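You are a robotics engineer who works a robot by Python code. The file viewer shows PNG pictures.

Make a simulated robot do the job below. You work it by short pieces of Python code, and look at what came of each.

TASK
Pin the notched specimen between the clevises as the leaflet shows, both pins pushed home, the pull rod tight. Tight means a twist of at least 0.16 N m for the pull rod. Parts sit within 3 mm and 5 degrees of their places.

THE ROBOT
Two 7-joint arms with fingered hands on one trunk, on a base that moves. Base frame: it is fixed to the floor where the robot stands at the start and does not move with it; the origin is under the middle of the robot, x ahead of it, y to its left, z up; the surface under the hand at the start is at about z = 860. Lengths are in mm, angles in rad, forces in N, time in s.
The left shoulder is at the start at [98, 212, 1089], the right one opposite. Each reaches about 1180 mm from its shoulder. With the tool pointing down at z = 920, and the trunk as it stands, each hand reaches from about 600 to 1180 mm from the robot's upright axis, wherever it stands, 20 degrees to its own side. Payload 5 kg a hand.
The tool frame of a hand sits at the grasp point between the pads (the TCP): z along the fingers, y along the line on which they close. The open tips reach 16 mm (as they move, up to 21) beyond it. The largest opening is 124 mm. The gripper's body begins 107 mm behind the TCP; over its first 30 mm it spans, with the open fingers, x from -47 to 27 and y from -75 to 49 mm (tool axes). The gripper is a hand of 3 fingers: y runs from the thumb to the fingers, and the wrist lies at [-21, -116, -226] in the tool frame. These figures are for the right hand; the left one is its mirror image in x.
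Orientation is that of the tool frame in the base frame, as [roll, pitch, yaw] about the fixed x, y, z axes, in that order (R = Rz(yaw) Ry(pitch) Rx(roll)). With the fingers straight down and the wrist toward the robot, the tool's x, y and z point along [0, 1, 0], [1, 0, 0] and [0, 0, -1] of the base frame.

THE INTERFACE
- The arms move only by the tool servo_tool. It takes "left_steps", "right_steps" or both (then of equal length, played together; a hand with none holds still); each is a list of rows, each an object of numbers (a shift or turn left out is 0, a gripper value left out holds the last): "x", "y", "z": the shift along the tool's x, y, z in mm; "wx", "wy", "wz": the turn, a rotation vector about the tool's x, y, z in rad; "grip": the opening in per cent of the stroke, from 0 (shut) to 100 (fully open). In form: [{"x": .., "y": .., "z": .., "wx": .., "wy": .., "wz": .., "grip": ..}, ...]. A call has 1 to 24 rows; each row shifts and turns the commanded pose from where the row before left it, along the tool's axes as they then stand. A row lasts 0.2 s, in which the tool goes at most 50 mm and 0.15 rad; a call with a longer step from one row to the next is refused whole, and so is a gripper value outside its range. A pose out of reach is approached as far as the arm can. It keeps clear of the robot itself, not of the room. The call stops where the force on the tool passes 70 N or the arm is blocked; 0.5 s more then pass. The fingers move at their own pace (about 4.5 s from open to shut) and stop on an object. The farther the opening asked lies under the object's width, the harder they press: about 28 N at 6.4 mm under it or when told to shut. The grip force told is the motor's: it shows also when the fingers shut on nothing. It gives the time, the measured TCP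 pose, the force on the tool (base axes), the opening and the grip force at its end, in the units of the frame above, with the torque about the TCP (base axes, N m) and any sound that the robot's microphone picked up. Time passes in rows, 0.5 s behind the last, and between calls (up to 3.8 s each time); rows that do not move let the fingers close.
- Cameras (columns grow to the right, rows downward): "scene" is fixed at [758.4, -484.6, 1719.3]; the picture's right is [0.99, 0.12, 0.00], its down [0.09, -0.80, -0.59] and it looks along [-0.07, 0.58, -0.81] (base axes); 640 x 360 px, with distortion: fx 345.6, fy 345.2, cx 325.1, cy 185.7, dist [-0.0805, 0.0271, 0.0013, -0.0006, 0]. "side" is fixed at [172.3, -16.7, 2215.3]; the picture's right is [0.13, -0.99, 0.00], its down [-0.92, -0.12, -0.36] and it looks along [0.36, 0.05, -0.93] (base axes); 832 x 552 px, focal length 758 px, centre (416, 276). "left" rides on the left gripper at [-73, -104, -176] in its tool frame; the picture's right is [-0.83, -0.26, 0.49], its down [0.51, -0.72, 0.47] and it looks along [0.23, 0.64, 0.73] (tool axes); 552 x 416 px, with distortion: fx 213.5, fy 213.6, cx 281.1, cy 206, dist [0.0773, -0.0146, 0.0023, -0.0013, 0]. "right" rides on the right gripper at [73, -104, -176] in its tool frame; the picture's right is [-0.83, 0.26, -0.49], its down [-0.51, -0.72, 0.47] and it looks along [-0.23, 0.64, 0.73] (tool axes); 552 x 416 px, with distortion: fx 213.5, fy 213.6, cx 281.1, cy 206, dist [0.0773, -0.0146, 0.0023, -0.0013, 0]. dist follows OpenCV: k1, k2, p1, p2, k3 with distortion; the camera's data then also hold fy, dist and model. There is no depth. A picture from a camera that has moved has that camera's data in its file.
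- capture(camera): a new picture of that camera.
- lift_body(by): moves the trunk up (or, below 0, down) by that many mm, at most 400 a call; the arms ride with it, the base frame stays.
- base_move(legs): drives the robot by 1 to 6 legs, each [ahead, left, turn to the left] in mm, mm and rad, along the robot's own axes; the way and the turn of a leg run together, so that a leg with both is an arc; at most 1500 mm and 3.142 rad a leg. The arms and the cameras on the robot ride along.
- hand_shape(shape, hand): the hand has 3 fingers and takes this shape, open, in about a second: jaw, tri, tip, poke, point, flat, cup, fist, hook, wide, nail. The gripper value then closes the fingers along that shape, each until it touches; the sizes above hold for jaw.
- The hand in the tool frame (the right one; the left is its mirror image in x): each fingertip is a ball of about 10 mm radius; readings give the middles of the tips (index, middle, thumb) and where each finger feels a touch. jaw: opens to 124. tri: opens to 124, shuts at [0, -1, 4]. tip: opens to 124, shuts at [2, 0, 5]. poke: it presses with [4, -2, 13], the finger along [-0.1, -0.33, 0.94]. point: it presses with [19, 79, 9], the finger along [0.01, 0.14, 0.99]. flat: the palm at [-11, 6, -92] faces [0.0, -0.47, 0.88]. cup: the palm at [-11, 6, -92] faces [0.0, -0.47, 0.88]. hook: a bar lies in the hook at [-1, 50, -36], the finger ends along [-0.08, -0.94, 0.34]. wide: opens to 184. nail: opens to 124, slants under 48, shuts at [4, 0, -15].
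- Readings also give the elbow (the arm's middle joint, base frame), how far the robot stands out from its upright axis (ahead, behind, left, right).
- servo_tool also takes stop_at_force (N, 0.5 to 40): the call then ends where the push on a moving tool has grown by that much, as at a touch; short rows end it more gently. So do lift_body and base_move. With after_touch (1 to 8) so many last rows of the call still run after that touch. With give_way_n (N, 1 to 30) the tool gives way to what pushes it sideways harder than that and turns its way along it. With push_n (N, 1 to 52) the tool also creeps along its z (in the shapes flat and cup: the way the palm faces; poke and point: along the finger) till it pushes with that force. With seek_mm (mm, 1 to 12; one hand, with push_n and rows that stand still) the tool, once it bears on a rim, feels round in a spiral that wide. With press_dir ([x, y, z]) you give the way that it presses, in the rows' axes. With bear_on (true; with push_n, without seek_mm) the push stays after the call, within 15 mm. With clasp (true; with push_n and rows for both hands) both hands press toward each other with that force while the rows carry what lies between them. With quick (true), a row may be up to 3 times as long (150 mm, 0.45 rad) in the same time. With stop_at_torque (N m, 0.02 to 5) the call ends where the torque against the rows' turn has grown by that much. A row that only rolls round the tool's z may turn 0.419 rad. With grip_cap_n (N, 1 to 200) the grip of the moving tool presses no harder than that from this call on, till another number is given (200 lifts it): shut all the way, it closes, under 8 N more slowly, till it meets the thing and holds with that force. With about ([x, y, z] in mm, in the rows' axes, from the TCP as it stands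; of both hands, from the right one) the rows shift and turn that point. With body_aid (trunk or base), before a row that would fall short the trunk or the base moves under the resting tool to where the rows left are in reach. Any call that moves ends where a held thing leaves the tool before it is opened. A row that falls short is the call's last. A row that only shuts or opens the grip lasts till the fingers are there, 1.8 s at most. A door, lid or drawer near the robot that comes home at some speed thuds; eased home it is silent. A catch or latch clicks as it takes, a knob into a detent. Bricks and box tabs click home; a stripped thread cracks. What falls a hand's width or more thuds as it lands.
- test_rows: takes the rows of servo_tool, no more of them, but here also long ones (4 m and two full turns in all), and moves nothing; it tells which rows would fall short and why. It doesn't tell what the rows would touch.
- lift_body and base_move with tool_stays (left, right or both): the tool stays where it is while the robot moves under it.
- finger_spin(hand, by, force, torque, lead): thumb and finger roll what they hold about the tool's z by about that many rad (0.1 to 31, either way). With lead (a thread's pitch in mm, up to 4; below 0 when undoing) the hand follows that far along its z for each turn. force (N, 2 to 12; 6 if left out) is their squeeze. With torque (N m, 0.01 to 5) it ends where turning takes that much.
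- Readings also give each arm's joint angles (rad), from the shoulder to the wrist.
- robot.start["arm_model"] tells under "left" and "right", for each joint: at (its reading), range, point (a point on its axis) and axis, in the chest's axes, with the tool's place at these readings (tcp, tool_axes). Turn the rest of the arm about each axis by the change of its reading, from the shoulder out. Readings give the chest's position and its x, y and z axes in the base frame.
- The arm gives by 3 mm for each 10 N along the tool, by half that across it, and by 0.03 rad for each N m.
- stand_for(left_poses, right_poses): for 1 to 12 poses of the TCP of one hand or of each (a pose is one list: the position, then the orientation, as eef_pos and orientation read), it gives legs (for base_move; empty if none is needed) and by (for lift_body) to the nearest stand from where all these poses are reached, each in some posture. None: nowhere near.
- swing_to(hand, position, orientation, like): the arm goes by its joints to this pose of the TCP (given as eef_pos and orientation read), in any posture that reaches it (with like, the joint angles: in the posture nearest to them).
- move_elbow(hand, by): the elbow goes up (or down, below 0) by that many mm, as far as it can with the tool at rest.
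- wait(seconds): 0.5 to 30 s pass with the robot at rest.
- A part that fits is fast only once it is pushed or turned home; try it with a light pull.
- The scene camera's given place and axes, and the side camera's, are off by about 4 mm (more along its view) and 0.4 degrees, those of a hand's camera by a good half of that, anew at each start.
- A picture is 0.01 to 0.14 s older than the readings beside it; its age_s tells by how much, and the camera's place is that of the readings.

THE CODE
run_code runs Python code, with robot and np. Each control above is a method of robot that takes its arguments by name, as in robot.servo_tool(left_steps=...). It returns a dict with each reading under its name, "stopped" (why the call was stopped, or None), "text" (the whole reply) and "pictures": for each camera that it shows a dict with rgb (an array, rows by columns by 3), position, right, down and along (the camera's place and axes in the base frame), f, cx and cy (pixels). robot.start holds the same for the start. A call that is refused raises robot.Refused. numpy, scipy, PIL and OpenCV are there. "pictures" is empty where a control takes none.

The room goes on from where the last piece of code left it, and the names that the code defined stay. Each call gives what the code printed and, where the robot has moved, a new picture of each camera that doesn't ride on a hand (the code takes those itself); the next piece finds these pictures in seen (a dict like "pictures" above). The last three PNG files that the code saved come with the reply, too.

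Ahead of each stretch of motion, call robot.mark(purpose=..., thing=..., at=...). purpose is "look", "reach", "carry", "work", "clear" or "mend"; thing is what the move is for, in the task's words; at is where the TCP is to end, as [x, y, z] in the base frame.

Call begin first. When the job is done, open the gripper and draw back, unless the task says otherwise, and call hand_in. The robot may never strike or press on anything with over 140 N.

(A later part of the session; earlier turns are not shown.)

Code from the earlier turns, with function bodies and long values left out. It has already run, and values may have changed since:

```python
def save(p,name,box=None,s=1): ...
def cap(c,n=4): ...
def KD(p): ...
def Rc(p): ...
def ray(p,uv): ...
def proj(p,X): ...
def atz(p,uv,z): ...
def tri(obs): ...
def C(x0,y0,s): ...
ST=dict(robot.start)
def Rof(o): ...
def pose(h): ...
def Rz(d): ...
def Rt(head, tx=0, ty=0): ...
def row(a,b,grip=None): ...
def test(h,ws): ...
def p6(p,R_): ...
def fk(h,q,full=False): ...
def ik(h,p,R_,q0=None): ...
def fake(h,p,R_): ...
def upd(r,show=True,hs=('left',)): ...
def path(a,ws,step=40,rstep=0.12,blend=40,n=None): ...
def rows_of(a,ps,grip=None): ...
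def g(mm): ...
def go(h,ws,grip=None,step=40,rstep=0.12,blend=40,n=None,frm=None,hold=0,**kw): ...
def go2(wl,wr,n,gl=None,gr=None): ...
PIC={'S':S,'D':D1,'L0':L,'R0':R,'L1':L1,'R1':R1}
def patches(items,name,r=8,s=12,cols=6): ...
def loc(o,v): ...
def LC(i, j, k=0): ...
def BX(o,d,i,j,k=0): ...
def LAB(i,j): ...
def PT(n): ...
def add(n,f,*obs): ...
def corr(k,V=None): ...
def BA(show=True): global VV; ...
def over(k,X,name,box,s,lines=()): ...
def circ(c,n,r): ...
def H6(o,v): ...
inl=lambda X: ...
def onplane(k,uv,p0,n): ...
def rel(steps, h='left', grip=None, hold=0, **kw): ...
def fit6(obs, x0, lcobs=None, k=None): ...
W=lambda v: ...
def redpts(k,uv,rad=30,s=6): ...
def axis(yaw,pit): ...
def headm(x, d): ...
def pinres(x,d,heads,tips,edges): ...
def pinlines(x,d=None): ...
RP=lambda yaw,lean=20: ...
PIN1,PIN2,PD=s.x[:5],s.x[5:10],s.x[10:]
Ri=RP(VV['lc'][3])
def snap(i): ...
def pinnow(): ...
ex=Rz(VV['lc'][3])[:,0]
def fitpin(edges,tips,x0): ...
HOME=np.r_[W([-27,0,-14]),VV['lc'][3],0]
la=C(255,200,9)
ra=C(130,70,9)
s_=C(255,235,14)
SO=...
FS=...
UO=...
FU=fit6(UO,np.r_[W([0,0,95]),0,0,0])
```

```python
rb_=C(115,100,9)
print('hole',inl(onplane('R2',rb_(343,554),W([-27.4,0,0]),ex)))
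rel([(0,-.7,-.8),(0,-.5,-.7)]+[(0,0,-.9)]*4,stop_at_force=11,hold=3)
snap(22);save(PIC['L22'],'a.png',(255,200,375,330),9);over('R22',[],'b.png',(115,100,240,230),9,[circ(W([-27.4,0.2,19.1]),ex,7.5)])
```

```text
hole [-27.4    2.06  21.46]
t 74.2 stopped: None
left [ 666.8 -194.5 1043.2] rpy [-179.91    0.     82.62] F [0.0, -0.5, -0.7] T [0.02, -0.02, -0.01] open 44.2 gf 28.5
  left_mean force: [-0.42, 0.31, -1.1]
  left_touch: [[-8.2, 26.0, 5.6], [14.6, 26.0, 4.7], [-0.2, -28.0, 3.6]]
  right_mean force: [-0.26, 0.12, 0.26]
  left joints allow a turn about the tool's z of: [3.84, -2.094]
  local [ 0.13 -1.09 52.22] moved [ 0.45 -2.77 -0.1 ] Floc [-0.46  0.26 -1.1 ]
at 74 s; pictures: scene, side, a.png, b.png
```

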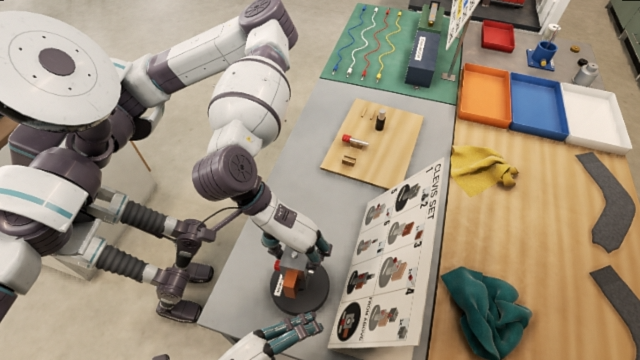

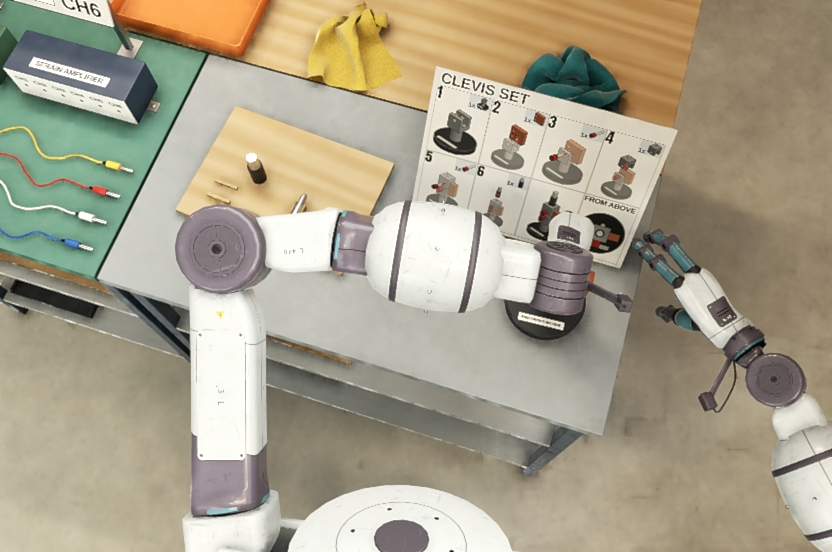

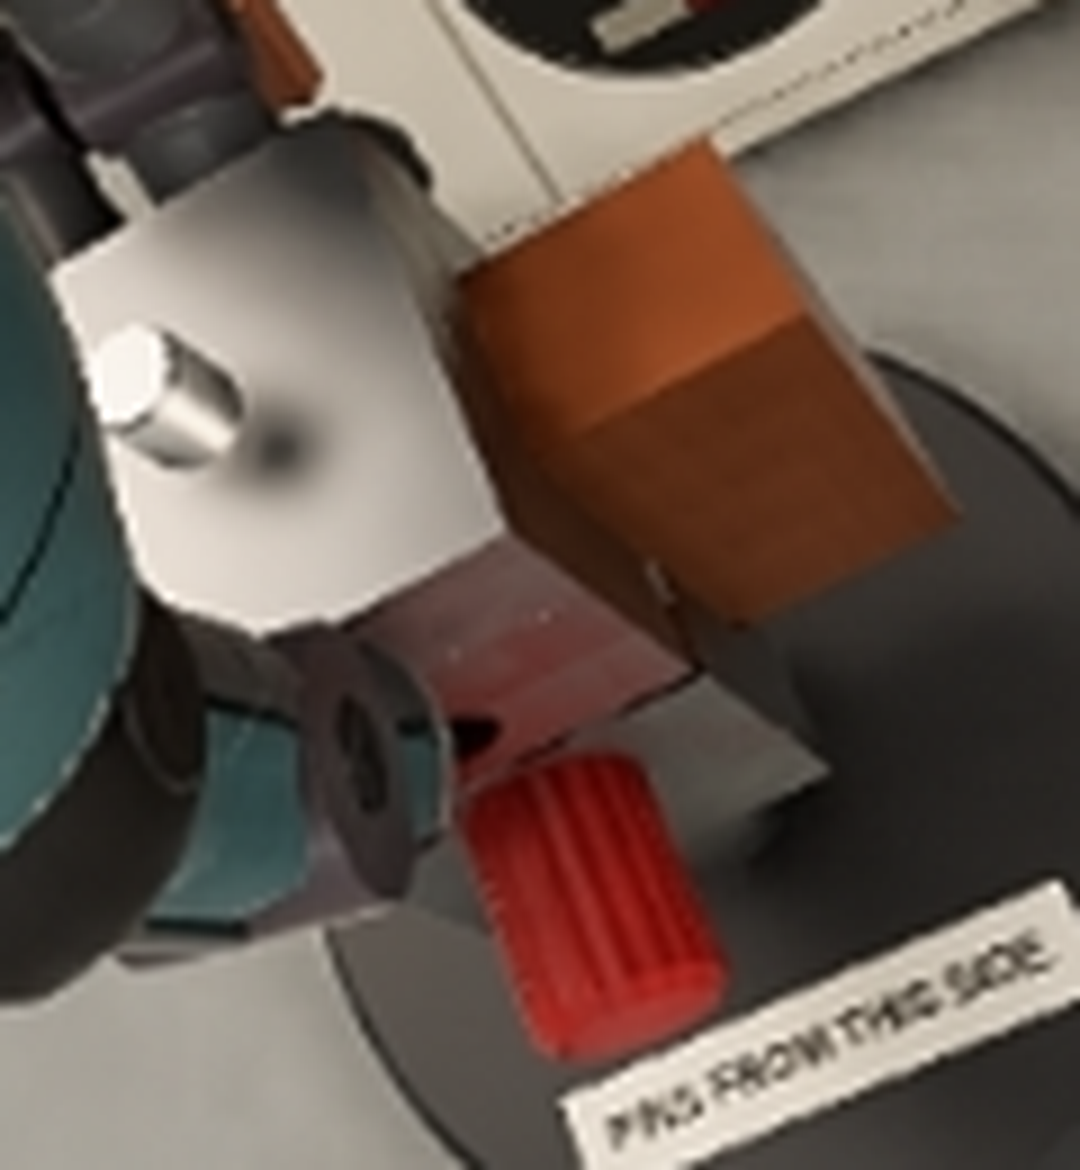

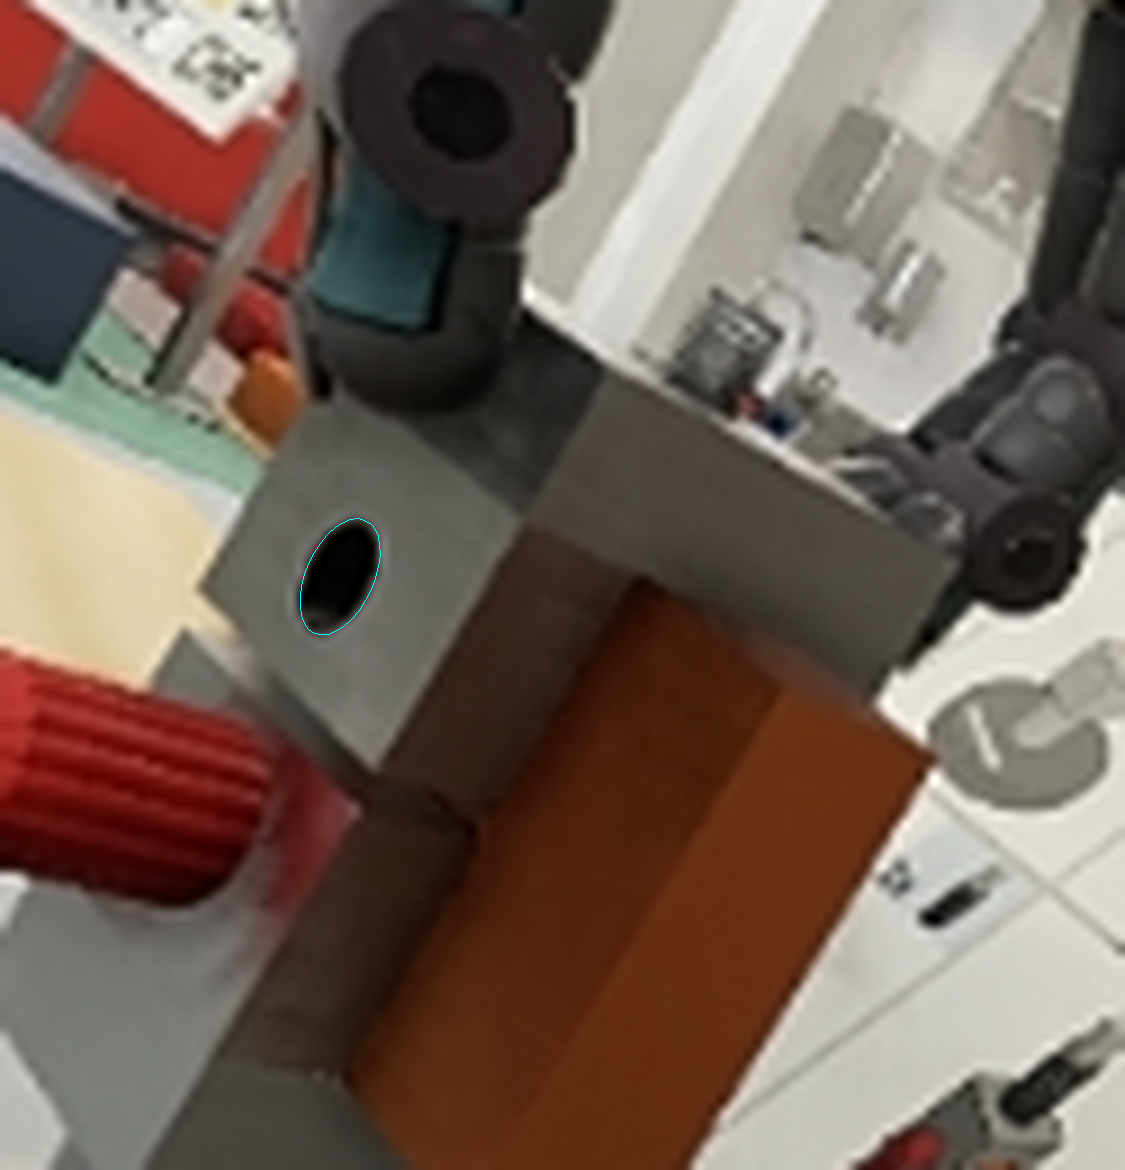

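```python
p,R_=pose('left')
robot.mark(purpose='clear',thing='upper clevis',at=list(p+[0,20,62]))
upd(robot.servo_tool(left_steps=[{'grip':g(72)}]))
hc=PIN2[:3]-axis(PIN2[3],0)*13;hc[2]=895.3
Rg=RP(PIN2[3]);pg=hc-Rg@[0,-1,4];print(pg)
w0=[(p+[0,0,38],R_),(p+[0,20,62],Rt(-12))]
ws=[([690,-20,1100],Rt(-48,0,7)),(pg+[0,0,110],Rg),(pg+[0,0,45],Rg)]
t=test('left',w0+ws+[(pg,Rg),(pg+[0,0,80],Rg),(W([-115,0,24]),Ri),(W([-38,0,24]),Ri)])
if 'every row' in t['text'] and ST['left_opening']>62:
    go('left',w0,step=30)
    robot.mark(purpose='reach',thing='upper pin',at=list(pg))
    upd(robot.hand_shape(shape='tip',hand='left'))
    go('left',ws,grip=g(38),step=40,blend=60,hold=1);print(ST['left_fingertips'])
    snap(23);over('L23',[],'a.png',(250,195,410,330),7,pinlines(PIN2));over('R23',[],'b.png',(90,100,240,230),8,[circ(W([-27.4,0.2,19.1]),ex,7.5)]+pinlines(HOME)[:2])
```

```text
t 77.2 stopped: None
left [ 666.8 -193.  1043.1] rpy [-179.79    0.     82.56] F [0.2, 0.5, 0.4] T [0.02, 0.0, -0.01] open 72.2 gf 0.0
  left_mean force: [0.35, 0.0, -0.99]
  right_mean force: [0.08, -0.05, 0.03]
  left joints allow a turn about the tool's z of: [3.84, -2.094]
[740.57 307.06 899.06]
every row is in reach
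left fingertips at the last pose, as now bent (base frame): [[618.0, -233.0, 1003.0], [640.0, -237.0, 1012.0], [637.0, -143.0, 1007.0]]
t 78.5 stopped: None
left [ 666.6 -175.5 1101.3] rpy [179.97  -0.06  77.86] F [-0.1, 0.2, 0.5] T [0.0, 0.01, 0.0] open 72.2 gf 0.0
  left joints allow a turn about the tool's z of: [3.665, -2.094]
  err [-0.2 -1.  -3.9] [ 0.05 -0.05 -0.14]
t 79.4 stopped: None
left [ 666.4 -175.5 1101.4] rpy [-179.97   -0.06   77.98] F [-0.7, 0.3, -0.1] T [0.0, 0.03, -0.03] open 112.1 gf 0.1
t 83.3 stopped: None
left [742.8 307.6 945. ] rpy [179.91 -20.11 -14.84] F [0.0, 0.1, 0.0] T [-0.01, -0.02, 0.01] open 36.4 gf 0.1
  left joints allow a turn about the tool's z of: [2.094, -3.84]
  err [2.23 0.54 0.94] [-0.11 -0.09 -0.06]
[[-0.2, 28.2, 5.2], [12.1, -3.7, -57.2], [-0.1, -29.4, 3.5]]
at 83 s; pictures: scene, side, a.png, b.png
```

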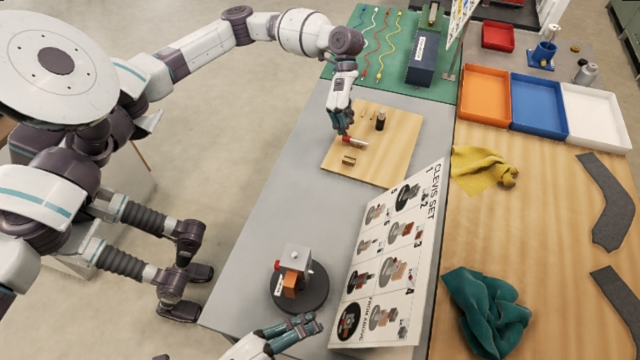

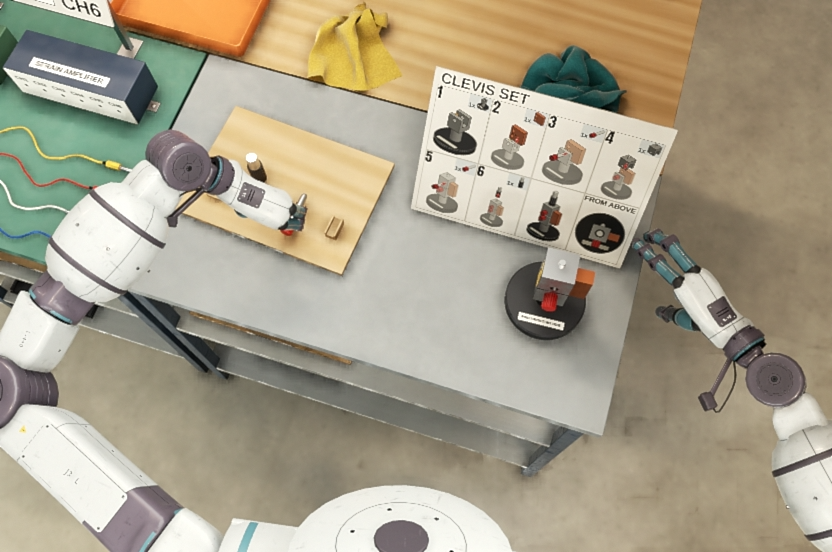

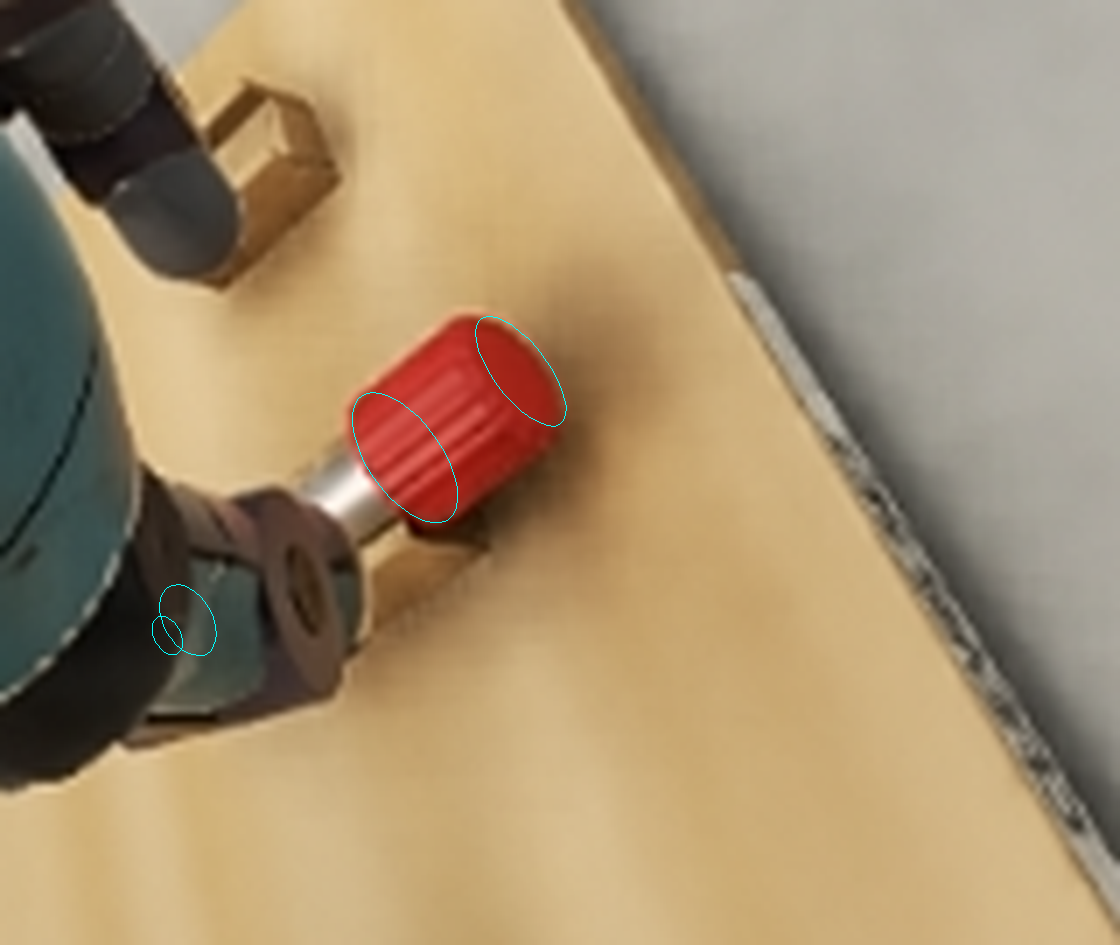

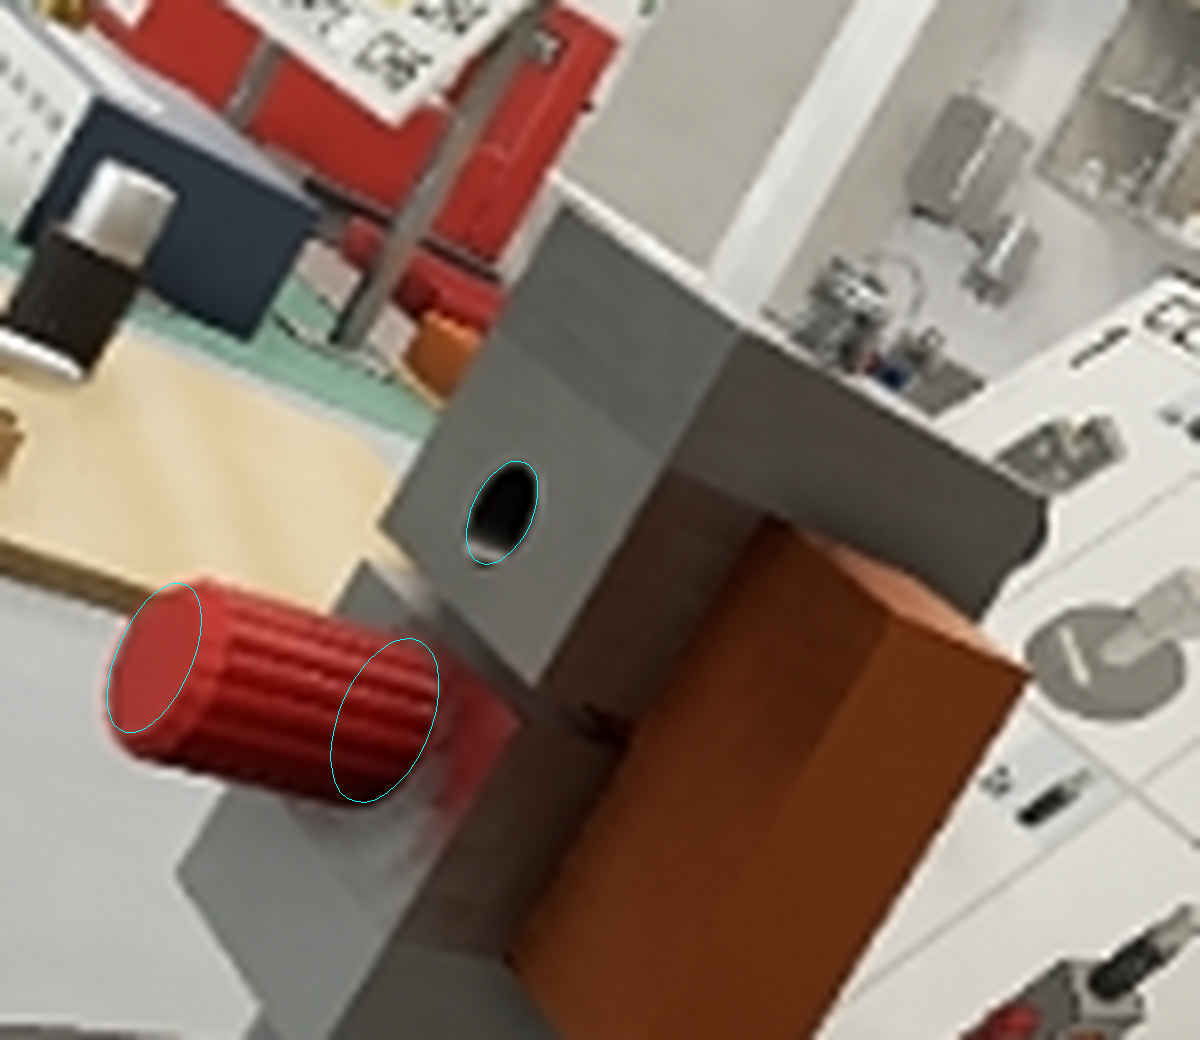

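```python
Rg=RP(PIN2[3]+1,28);hc=PIN2[:3]-axis(PIN2[3],0)*12.5;hc[2]=895.0;pg=hc-Rg@[0,-1,4];Ri=RP(VV['lc'][3]+2,28)
t=test('left',[(pg,Rg),(pg+[0,0,80],Rg),(W([-125,90,24]),Ri),(W([-118,0,24]),Ri),(W([-38,0,24]),Ri)])
if 'every row' in t['text']:
    go('left',[(pg,Rg)],step=18,hold=1)
    print('head in tool',pose('left')[1].T@(hc-pose('left')[0]))
    upd(robot.servo_tool(left_steps=[{'grip':0}]));print(ST['left_fingertips'])
    snap(24);over('L24',[],'a.png',(230,190,350,310),8,pinlines(PIN2))
```

```text
every row is in reach
left fingertips at the last pose, as now bent (base frame): [[627.0, -217.0, 1008.0], [614.0, -184.0, 1069.0], [633.0, -159.0, 1010.0]]
t 84.6 stopped: None
left [739.7 306.6 898.3] rpy [-179.68  -28.02  -13.98] F [-0.4, -0.3, 0.4] T [0.02, 0.01, 0.03] open 36.4 gf 0.1
  left joints allow a turn about the tool's z of: [2.269, -0.873]
  err [-0.87 -0.42 -0.23] [ 0.27 -0.09 -0.01]
head in tool [ 0.76 -1.6   4.15]
t 86.3 stopped: None
left [739.5 306.4 897.9] rpy [-179.79  -27.85  -13.81] F [-0.1, 0.8, 0.8] T [0.03, 0.0, 0.02] open 17.4 gf 27.6
  left_mean force: [0.11, 0.53, 0.61]
  left_touch: [[-2.5, 11.2, 4.0], -, [3.4, -11.1, 2.1]]
  right_mean force: [-0.14, -0.11, 0.12]
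  left joints allow a turn about the tool's z of: [2.269, -0.873]
[[-3.2, 17.1, 5.1], [13.0, -3.9, -64.7], [5.7, -19.5, 3.0]]
at 86 s; pictures: scene, side, a.png
```

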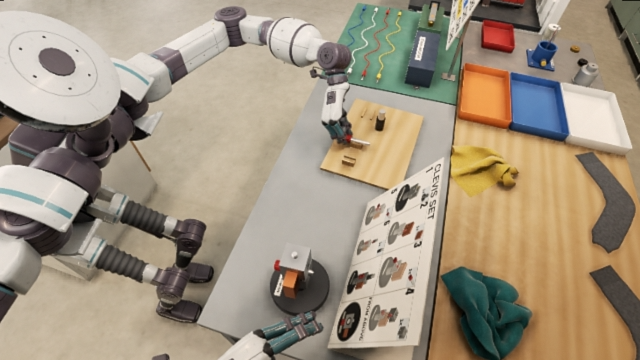

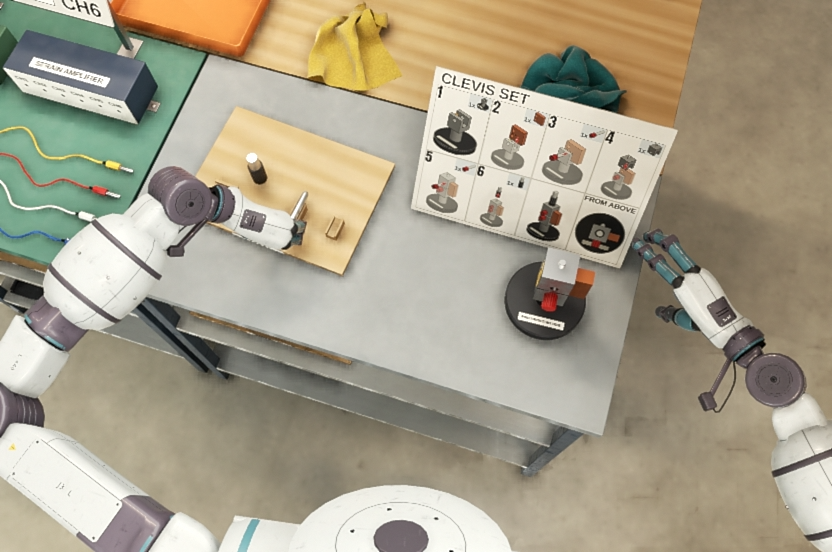

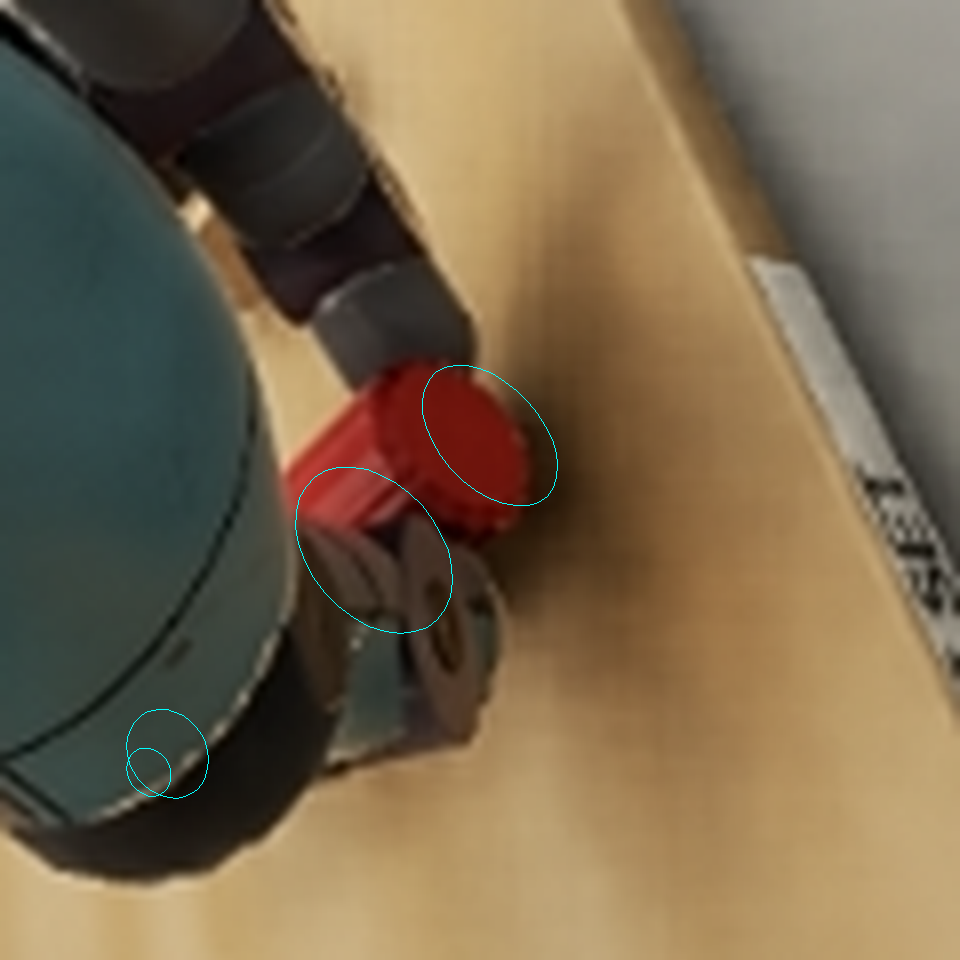

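```python
over('S24',[],'a.png',(325,115,385,165),16,pinlines(PIN2));over('D24',[],'b.png',(270,180,330,250),14,pinlines(PIN2));over('R24',[],'c.png',(25,90,115,165),12,pinlines(PIN2))
```

```text
at 86 s; pictures: a.png, b.png, c.png
```

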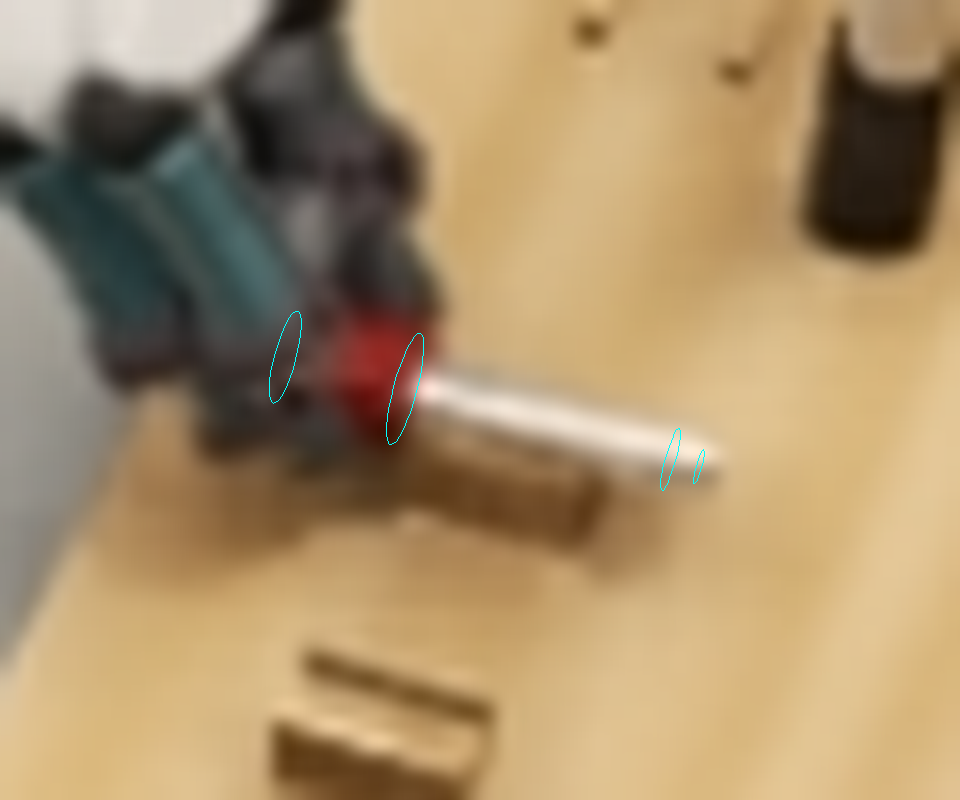

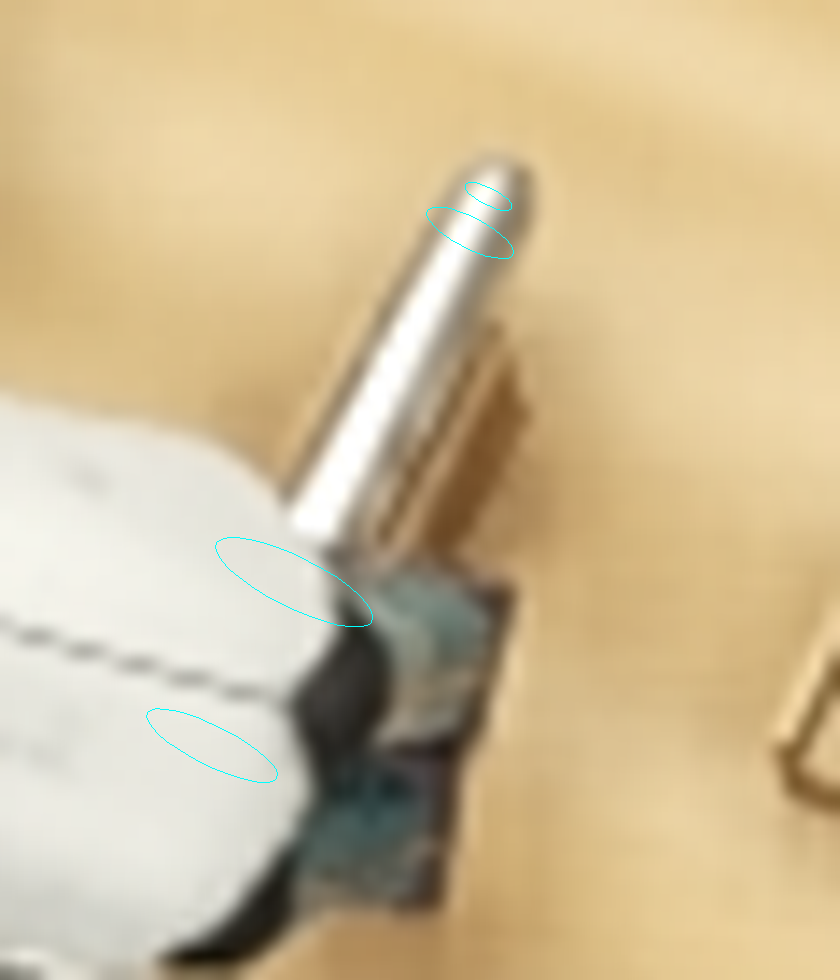

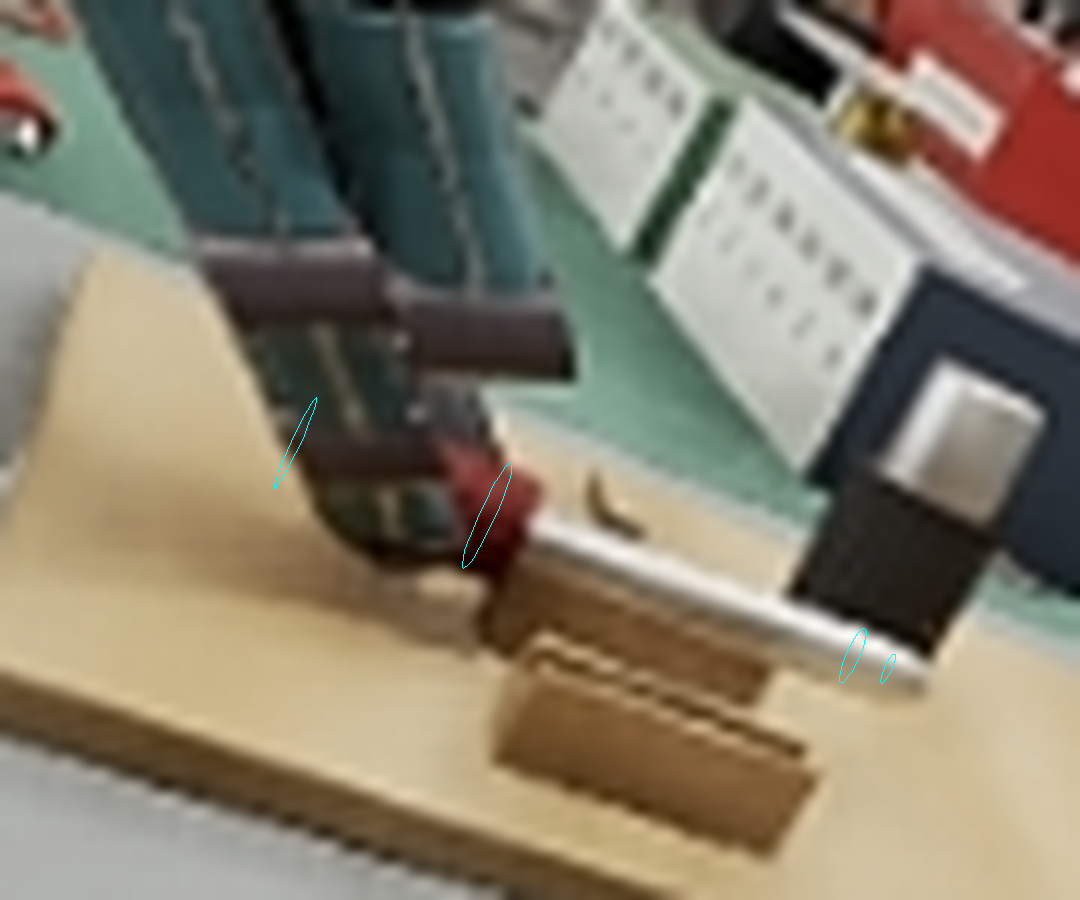

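```python
p,R_=pose('left');a2=axis(PIN2[3],0)
robot.mark(purpose='mend',thing='upper pin',at=list(p+a2*4))
upd(robot.servo_tool(left_steps=[{'grip':g(32)}]));print(ST['left_fingertips'])
snap(25)
PIN2b=PIN2.copy();PIN2b[:3]+=a2*4
over('L25',[],'a.png',(230,190,350,310),8,pinlines(PIN2b));over('R25',[],'c.png',(25,90,115,165),12,pinlines(PIN2b))
```

```text
t 87.7 stopped: None
left [739.7 306.6 898.2] rpy [-179.79  -27.85  -13.87] F [0.5, -0.1, -0.2] T [0.01, 0.0, -0.01] open 32.2 gf 0.0
  left_mean force: [0.46, 0.42, 0.22]
  right_mean force: [-0.06, 0.01, 0.01]
  left joints allow a turn about the tool's z of: [2.269, -0.873]
[[-1.2, 26.3, 5.1], [12.9, -5.0, -57.8], [1.0, -27.5, 3.0]]
at 88 s; pictures: scene, side, a.png, c.png
```

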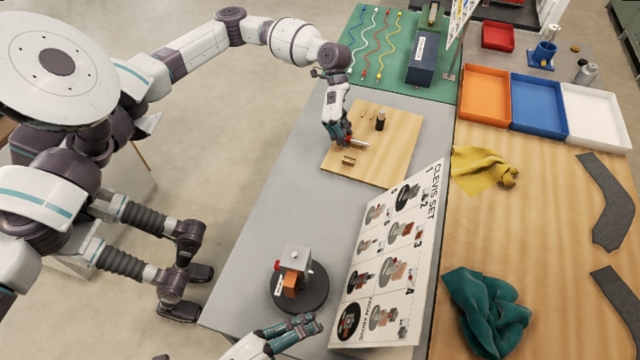

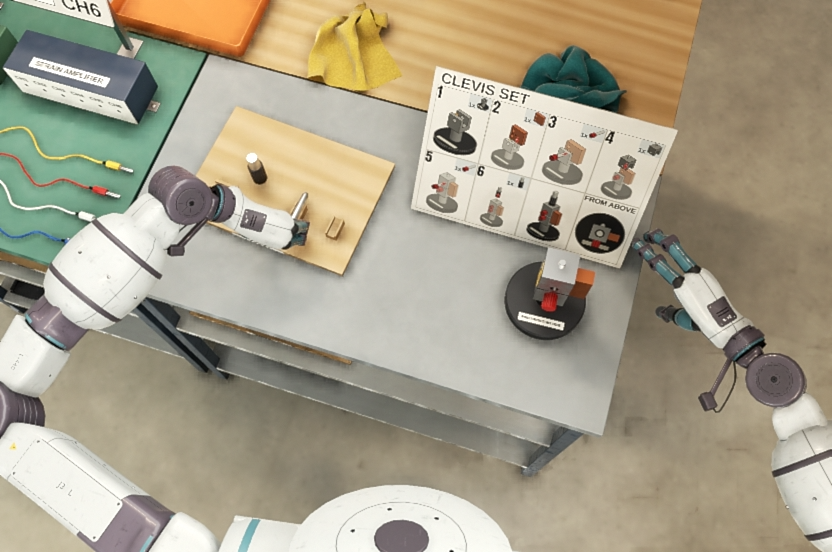

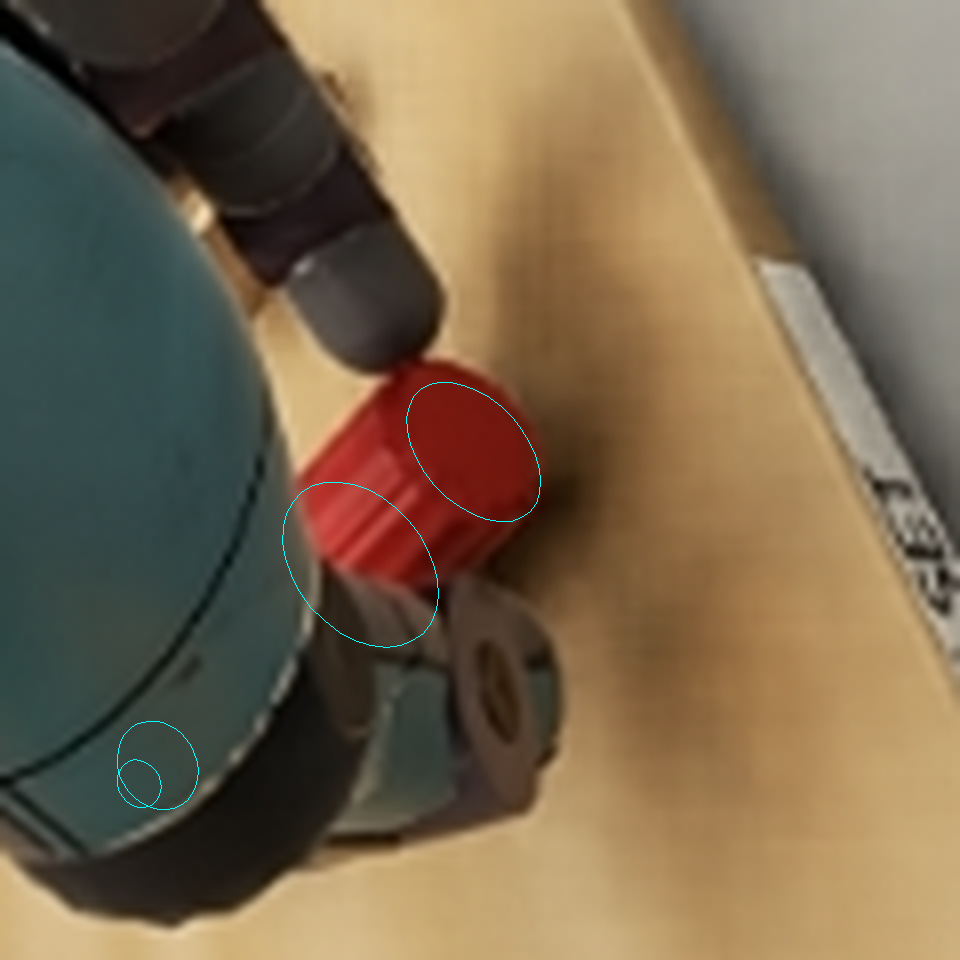

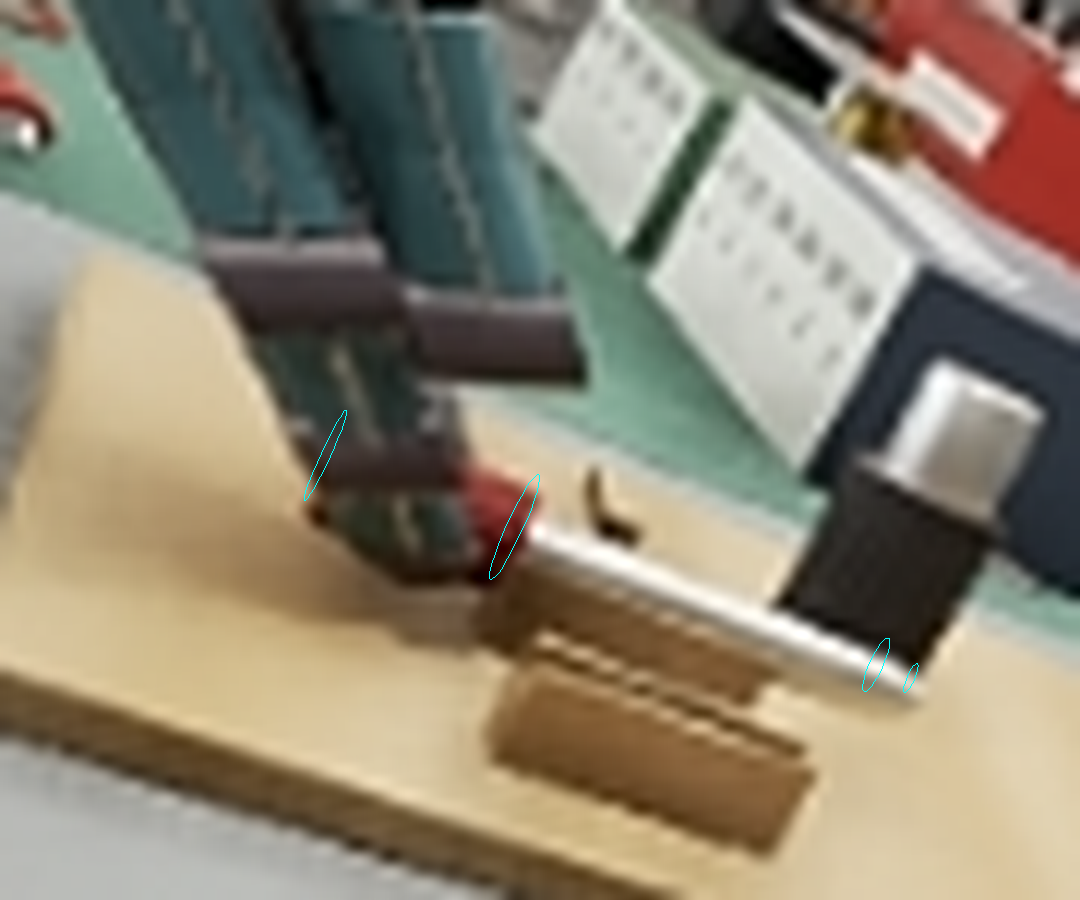

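```python
PIN2b=PIN2.copy();PIN2b[:3]+=a2*3;PIN2b[2]=895;PIN2b[4]=0
p,R_=pose('left')
go('left',[(p+a2*4+[0,-.5,-.3],R_)],hold=1)
upd(robot.servo_tool(left_steps=[{'grip':0}],grip_cap_n=15));print(ST['left_fingertips'])
snap(26);over('L26',[],'a.png',(230,190,350,310),8,pinlines(PIN2b))
```

```text
t 89.0 stopped: None
left [743.9 305.6 900.1] rpy [-179.79  -27.85  -13.87] F [-0.4, 0.9, 0.2] T [-0.01, -0.02, -0.01] open 32.2 gf 0.2
  left joints allow a turn about the tool's z of: [2.094, -0.873]
  err [0.33 0.52 2.2 ] [0. 0. 0.]
t 90.5 stopped: None
left [744.2 305.6 899.7] rpy [-179.79  -27.85  -13.87] F [0.6, -0.4, -0.7] T [0.0, 0.0, -0.01] open 21.4 gf 14.8
  left_mean force: [-0.05, 0.43, 0.13]
  left_touch: [[-2.0, 10.5, 3.6], -, [-2.1, -13.2, 4.4]]
  right_mean force: [0.06, 0.0, -0.16]
  left joints allow a turn about the tool's z of: [2.094, -0.873]
[[-3.1, 16.5, 3.9], [12.9, -4.1, -64.8], [-1.7, -20.7, 3.4]]
at 91 s; pictures: scene, side, a.png
```

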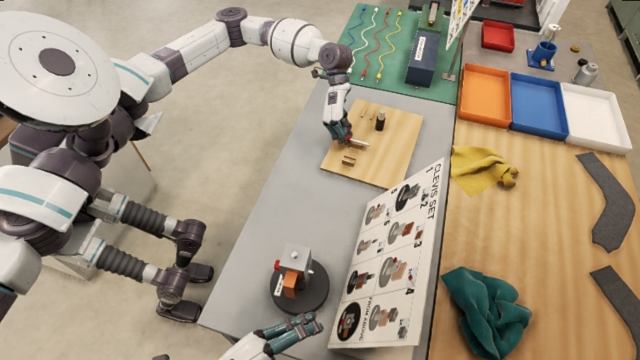

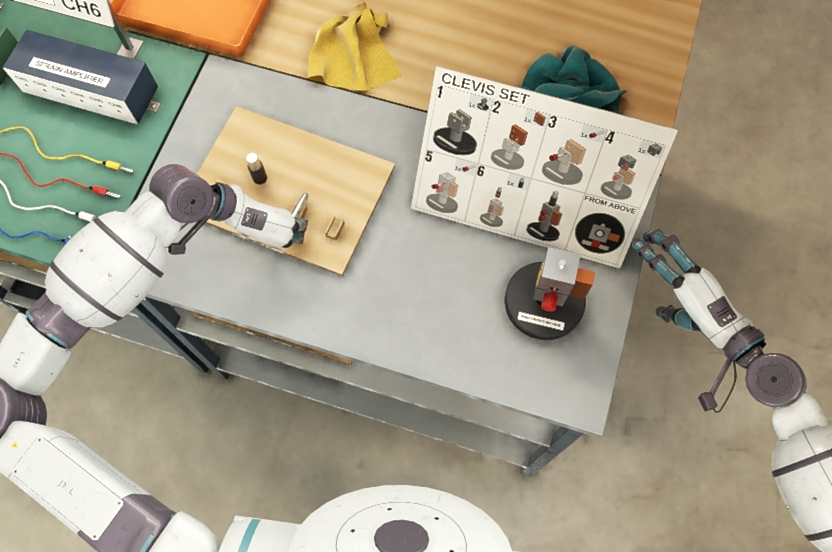

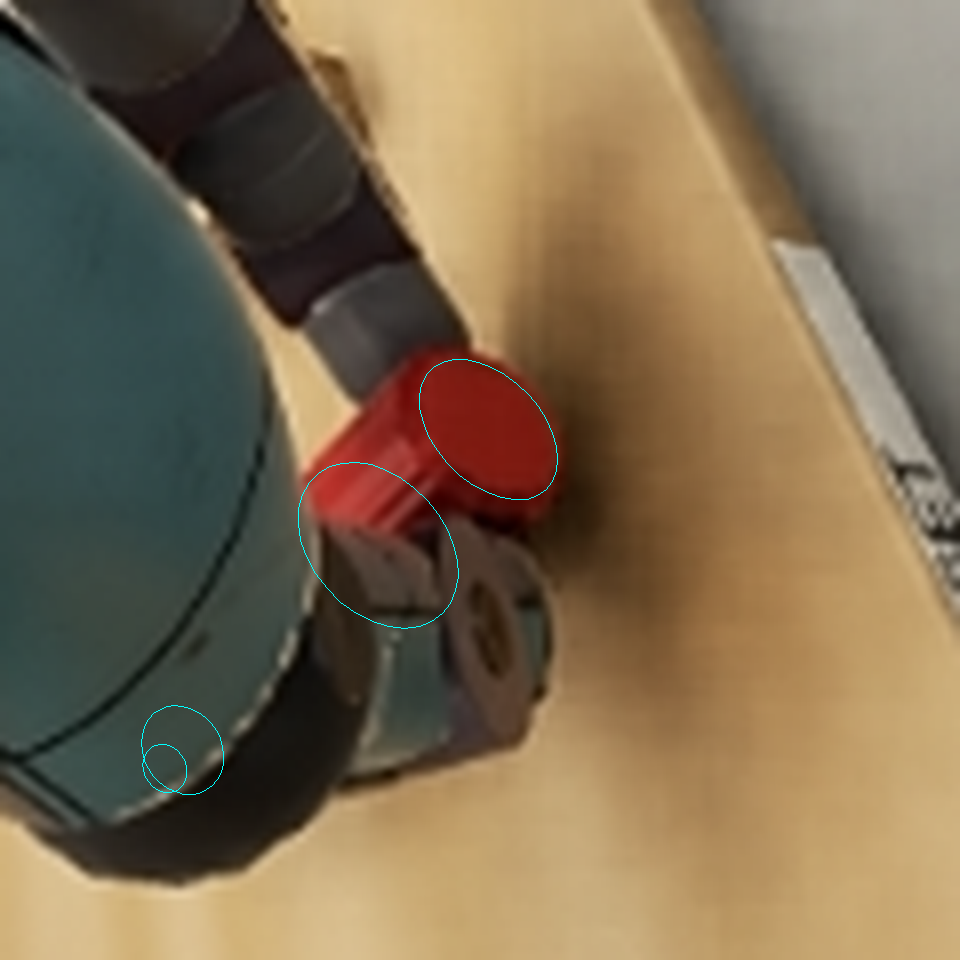

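```python
p,R_=pose('left');PINT=(R_.T@(PIN2b[:3]-p),R_.T@a2);print(PINT)
Ri=RP(VV['lc'][3]+1,28);pre=W([-27-63-12,0.2,19.1])-Ri@PINT[0]
robot.mark(purpose='carry',thing='upper pin',at=list(pre))
go('left',[(p+[-3,0,35],R_)],step=14,hold=1)
snap(27);x=pinnow();over('L27',[],'a.png',(230,190,350,310),7,pinlines(x));over('R27',[],'b.png',(25,70,125,160),10,pinlines(x))
```

```text
(array([ 9.75, -1.22, 10.47]), array([0.88, 0.02, 0.47]))
t 91.7 stopped: None
left [739.9 305.9 933.8] rpy [-179.79  -27.85  -13.87] F [-0.3, 1.2, -0.6] T [0.0, 0.03, 0.01] open 18.9 gf 14.9
  left_touch: [[-2.5, 11.3, 3.7], -, [-2.0, -12.5, 4.6]]
  left joints allow a turn about the tool's z of: [2.094, -1.047]
  err [-1.3  0.3 -0.9] [0. 0. 0.]
at 92 s; pictures: scene, side, a.png, b.png
```

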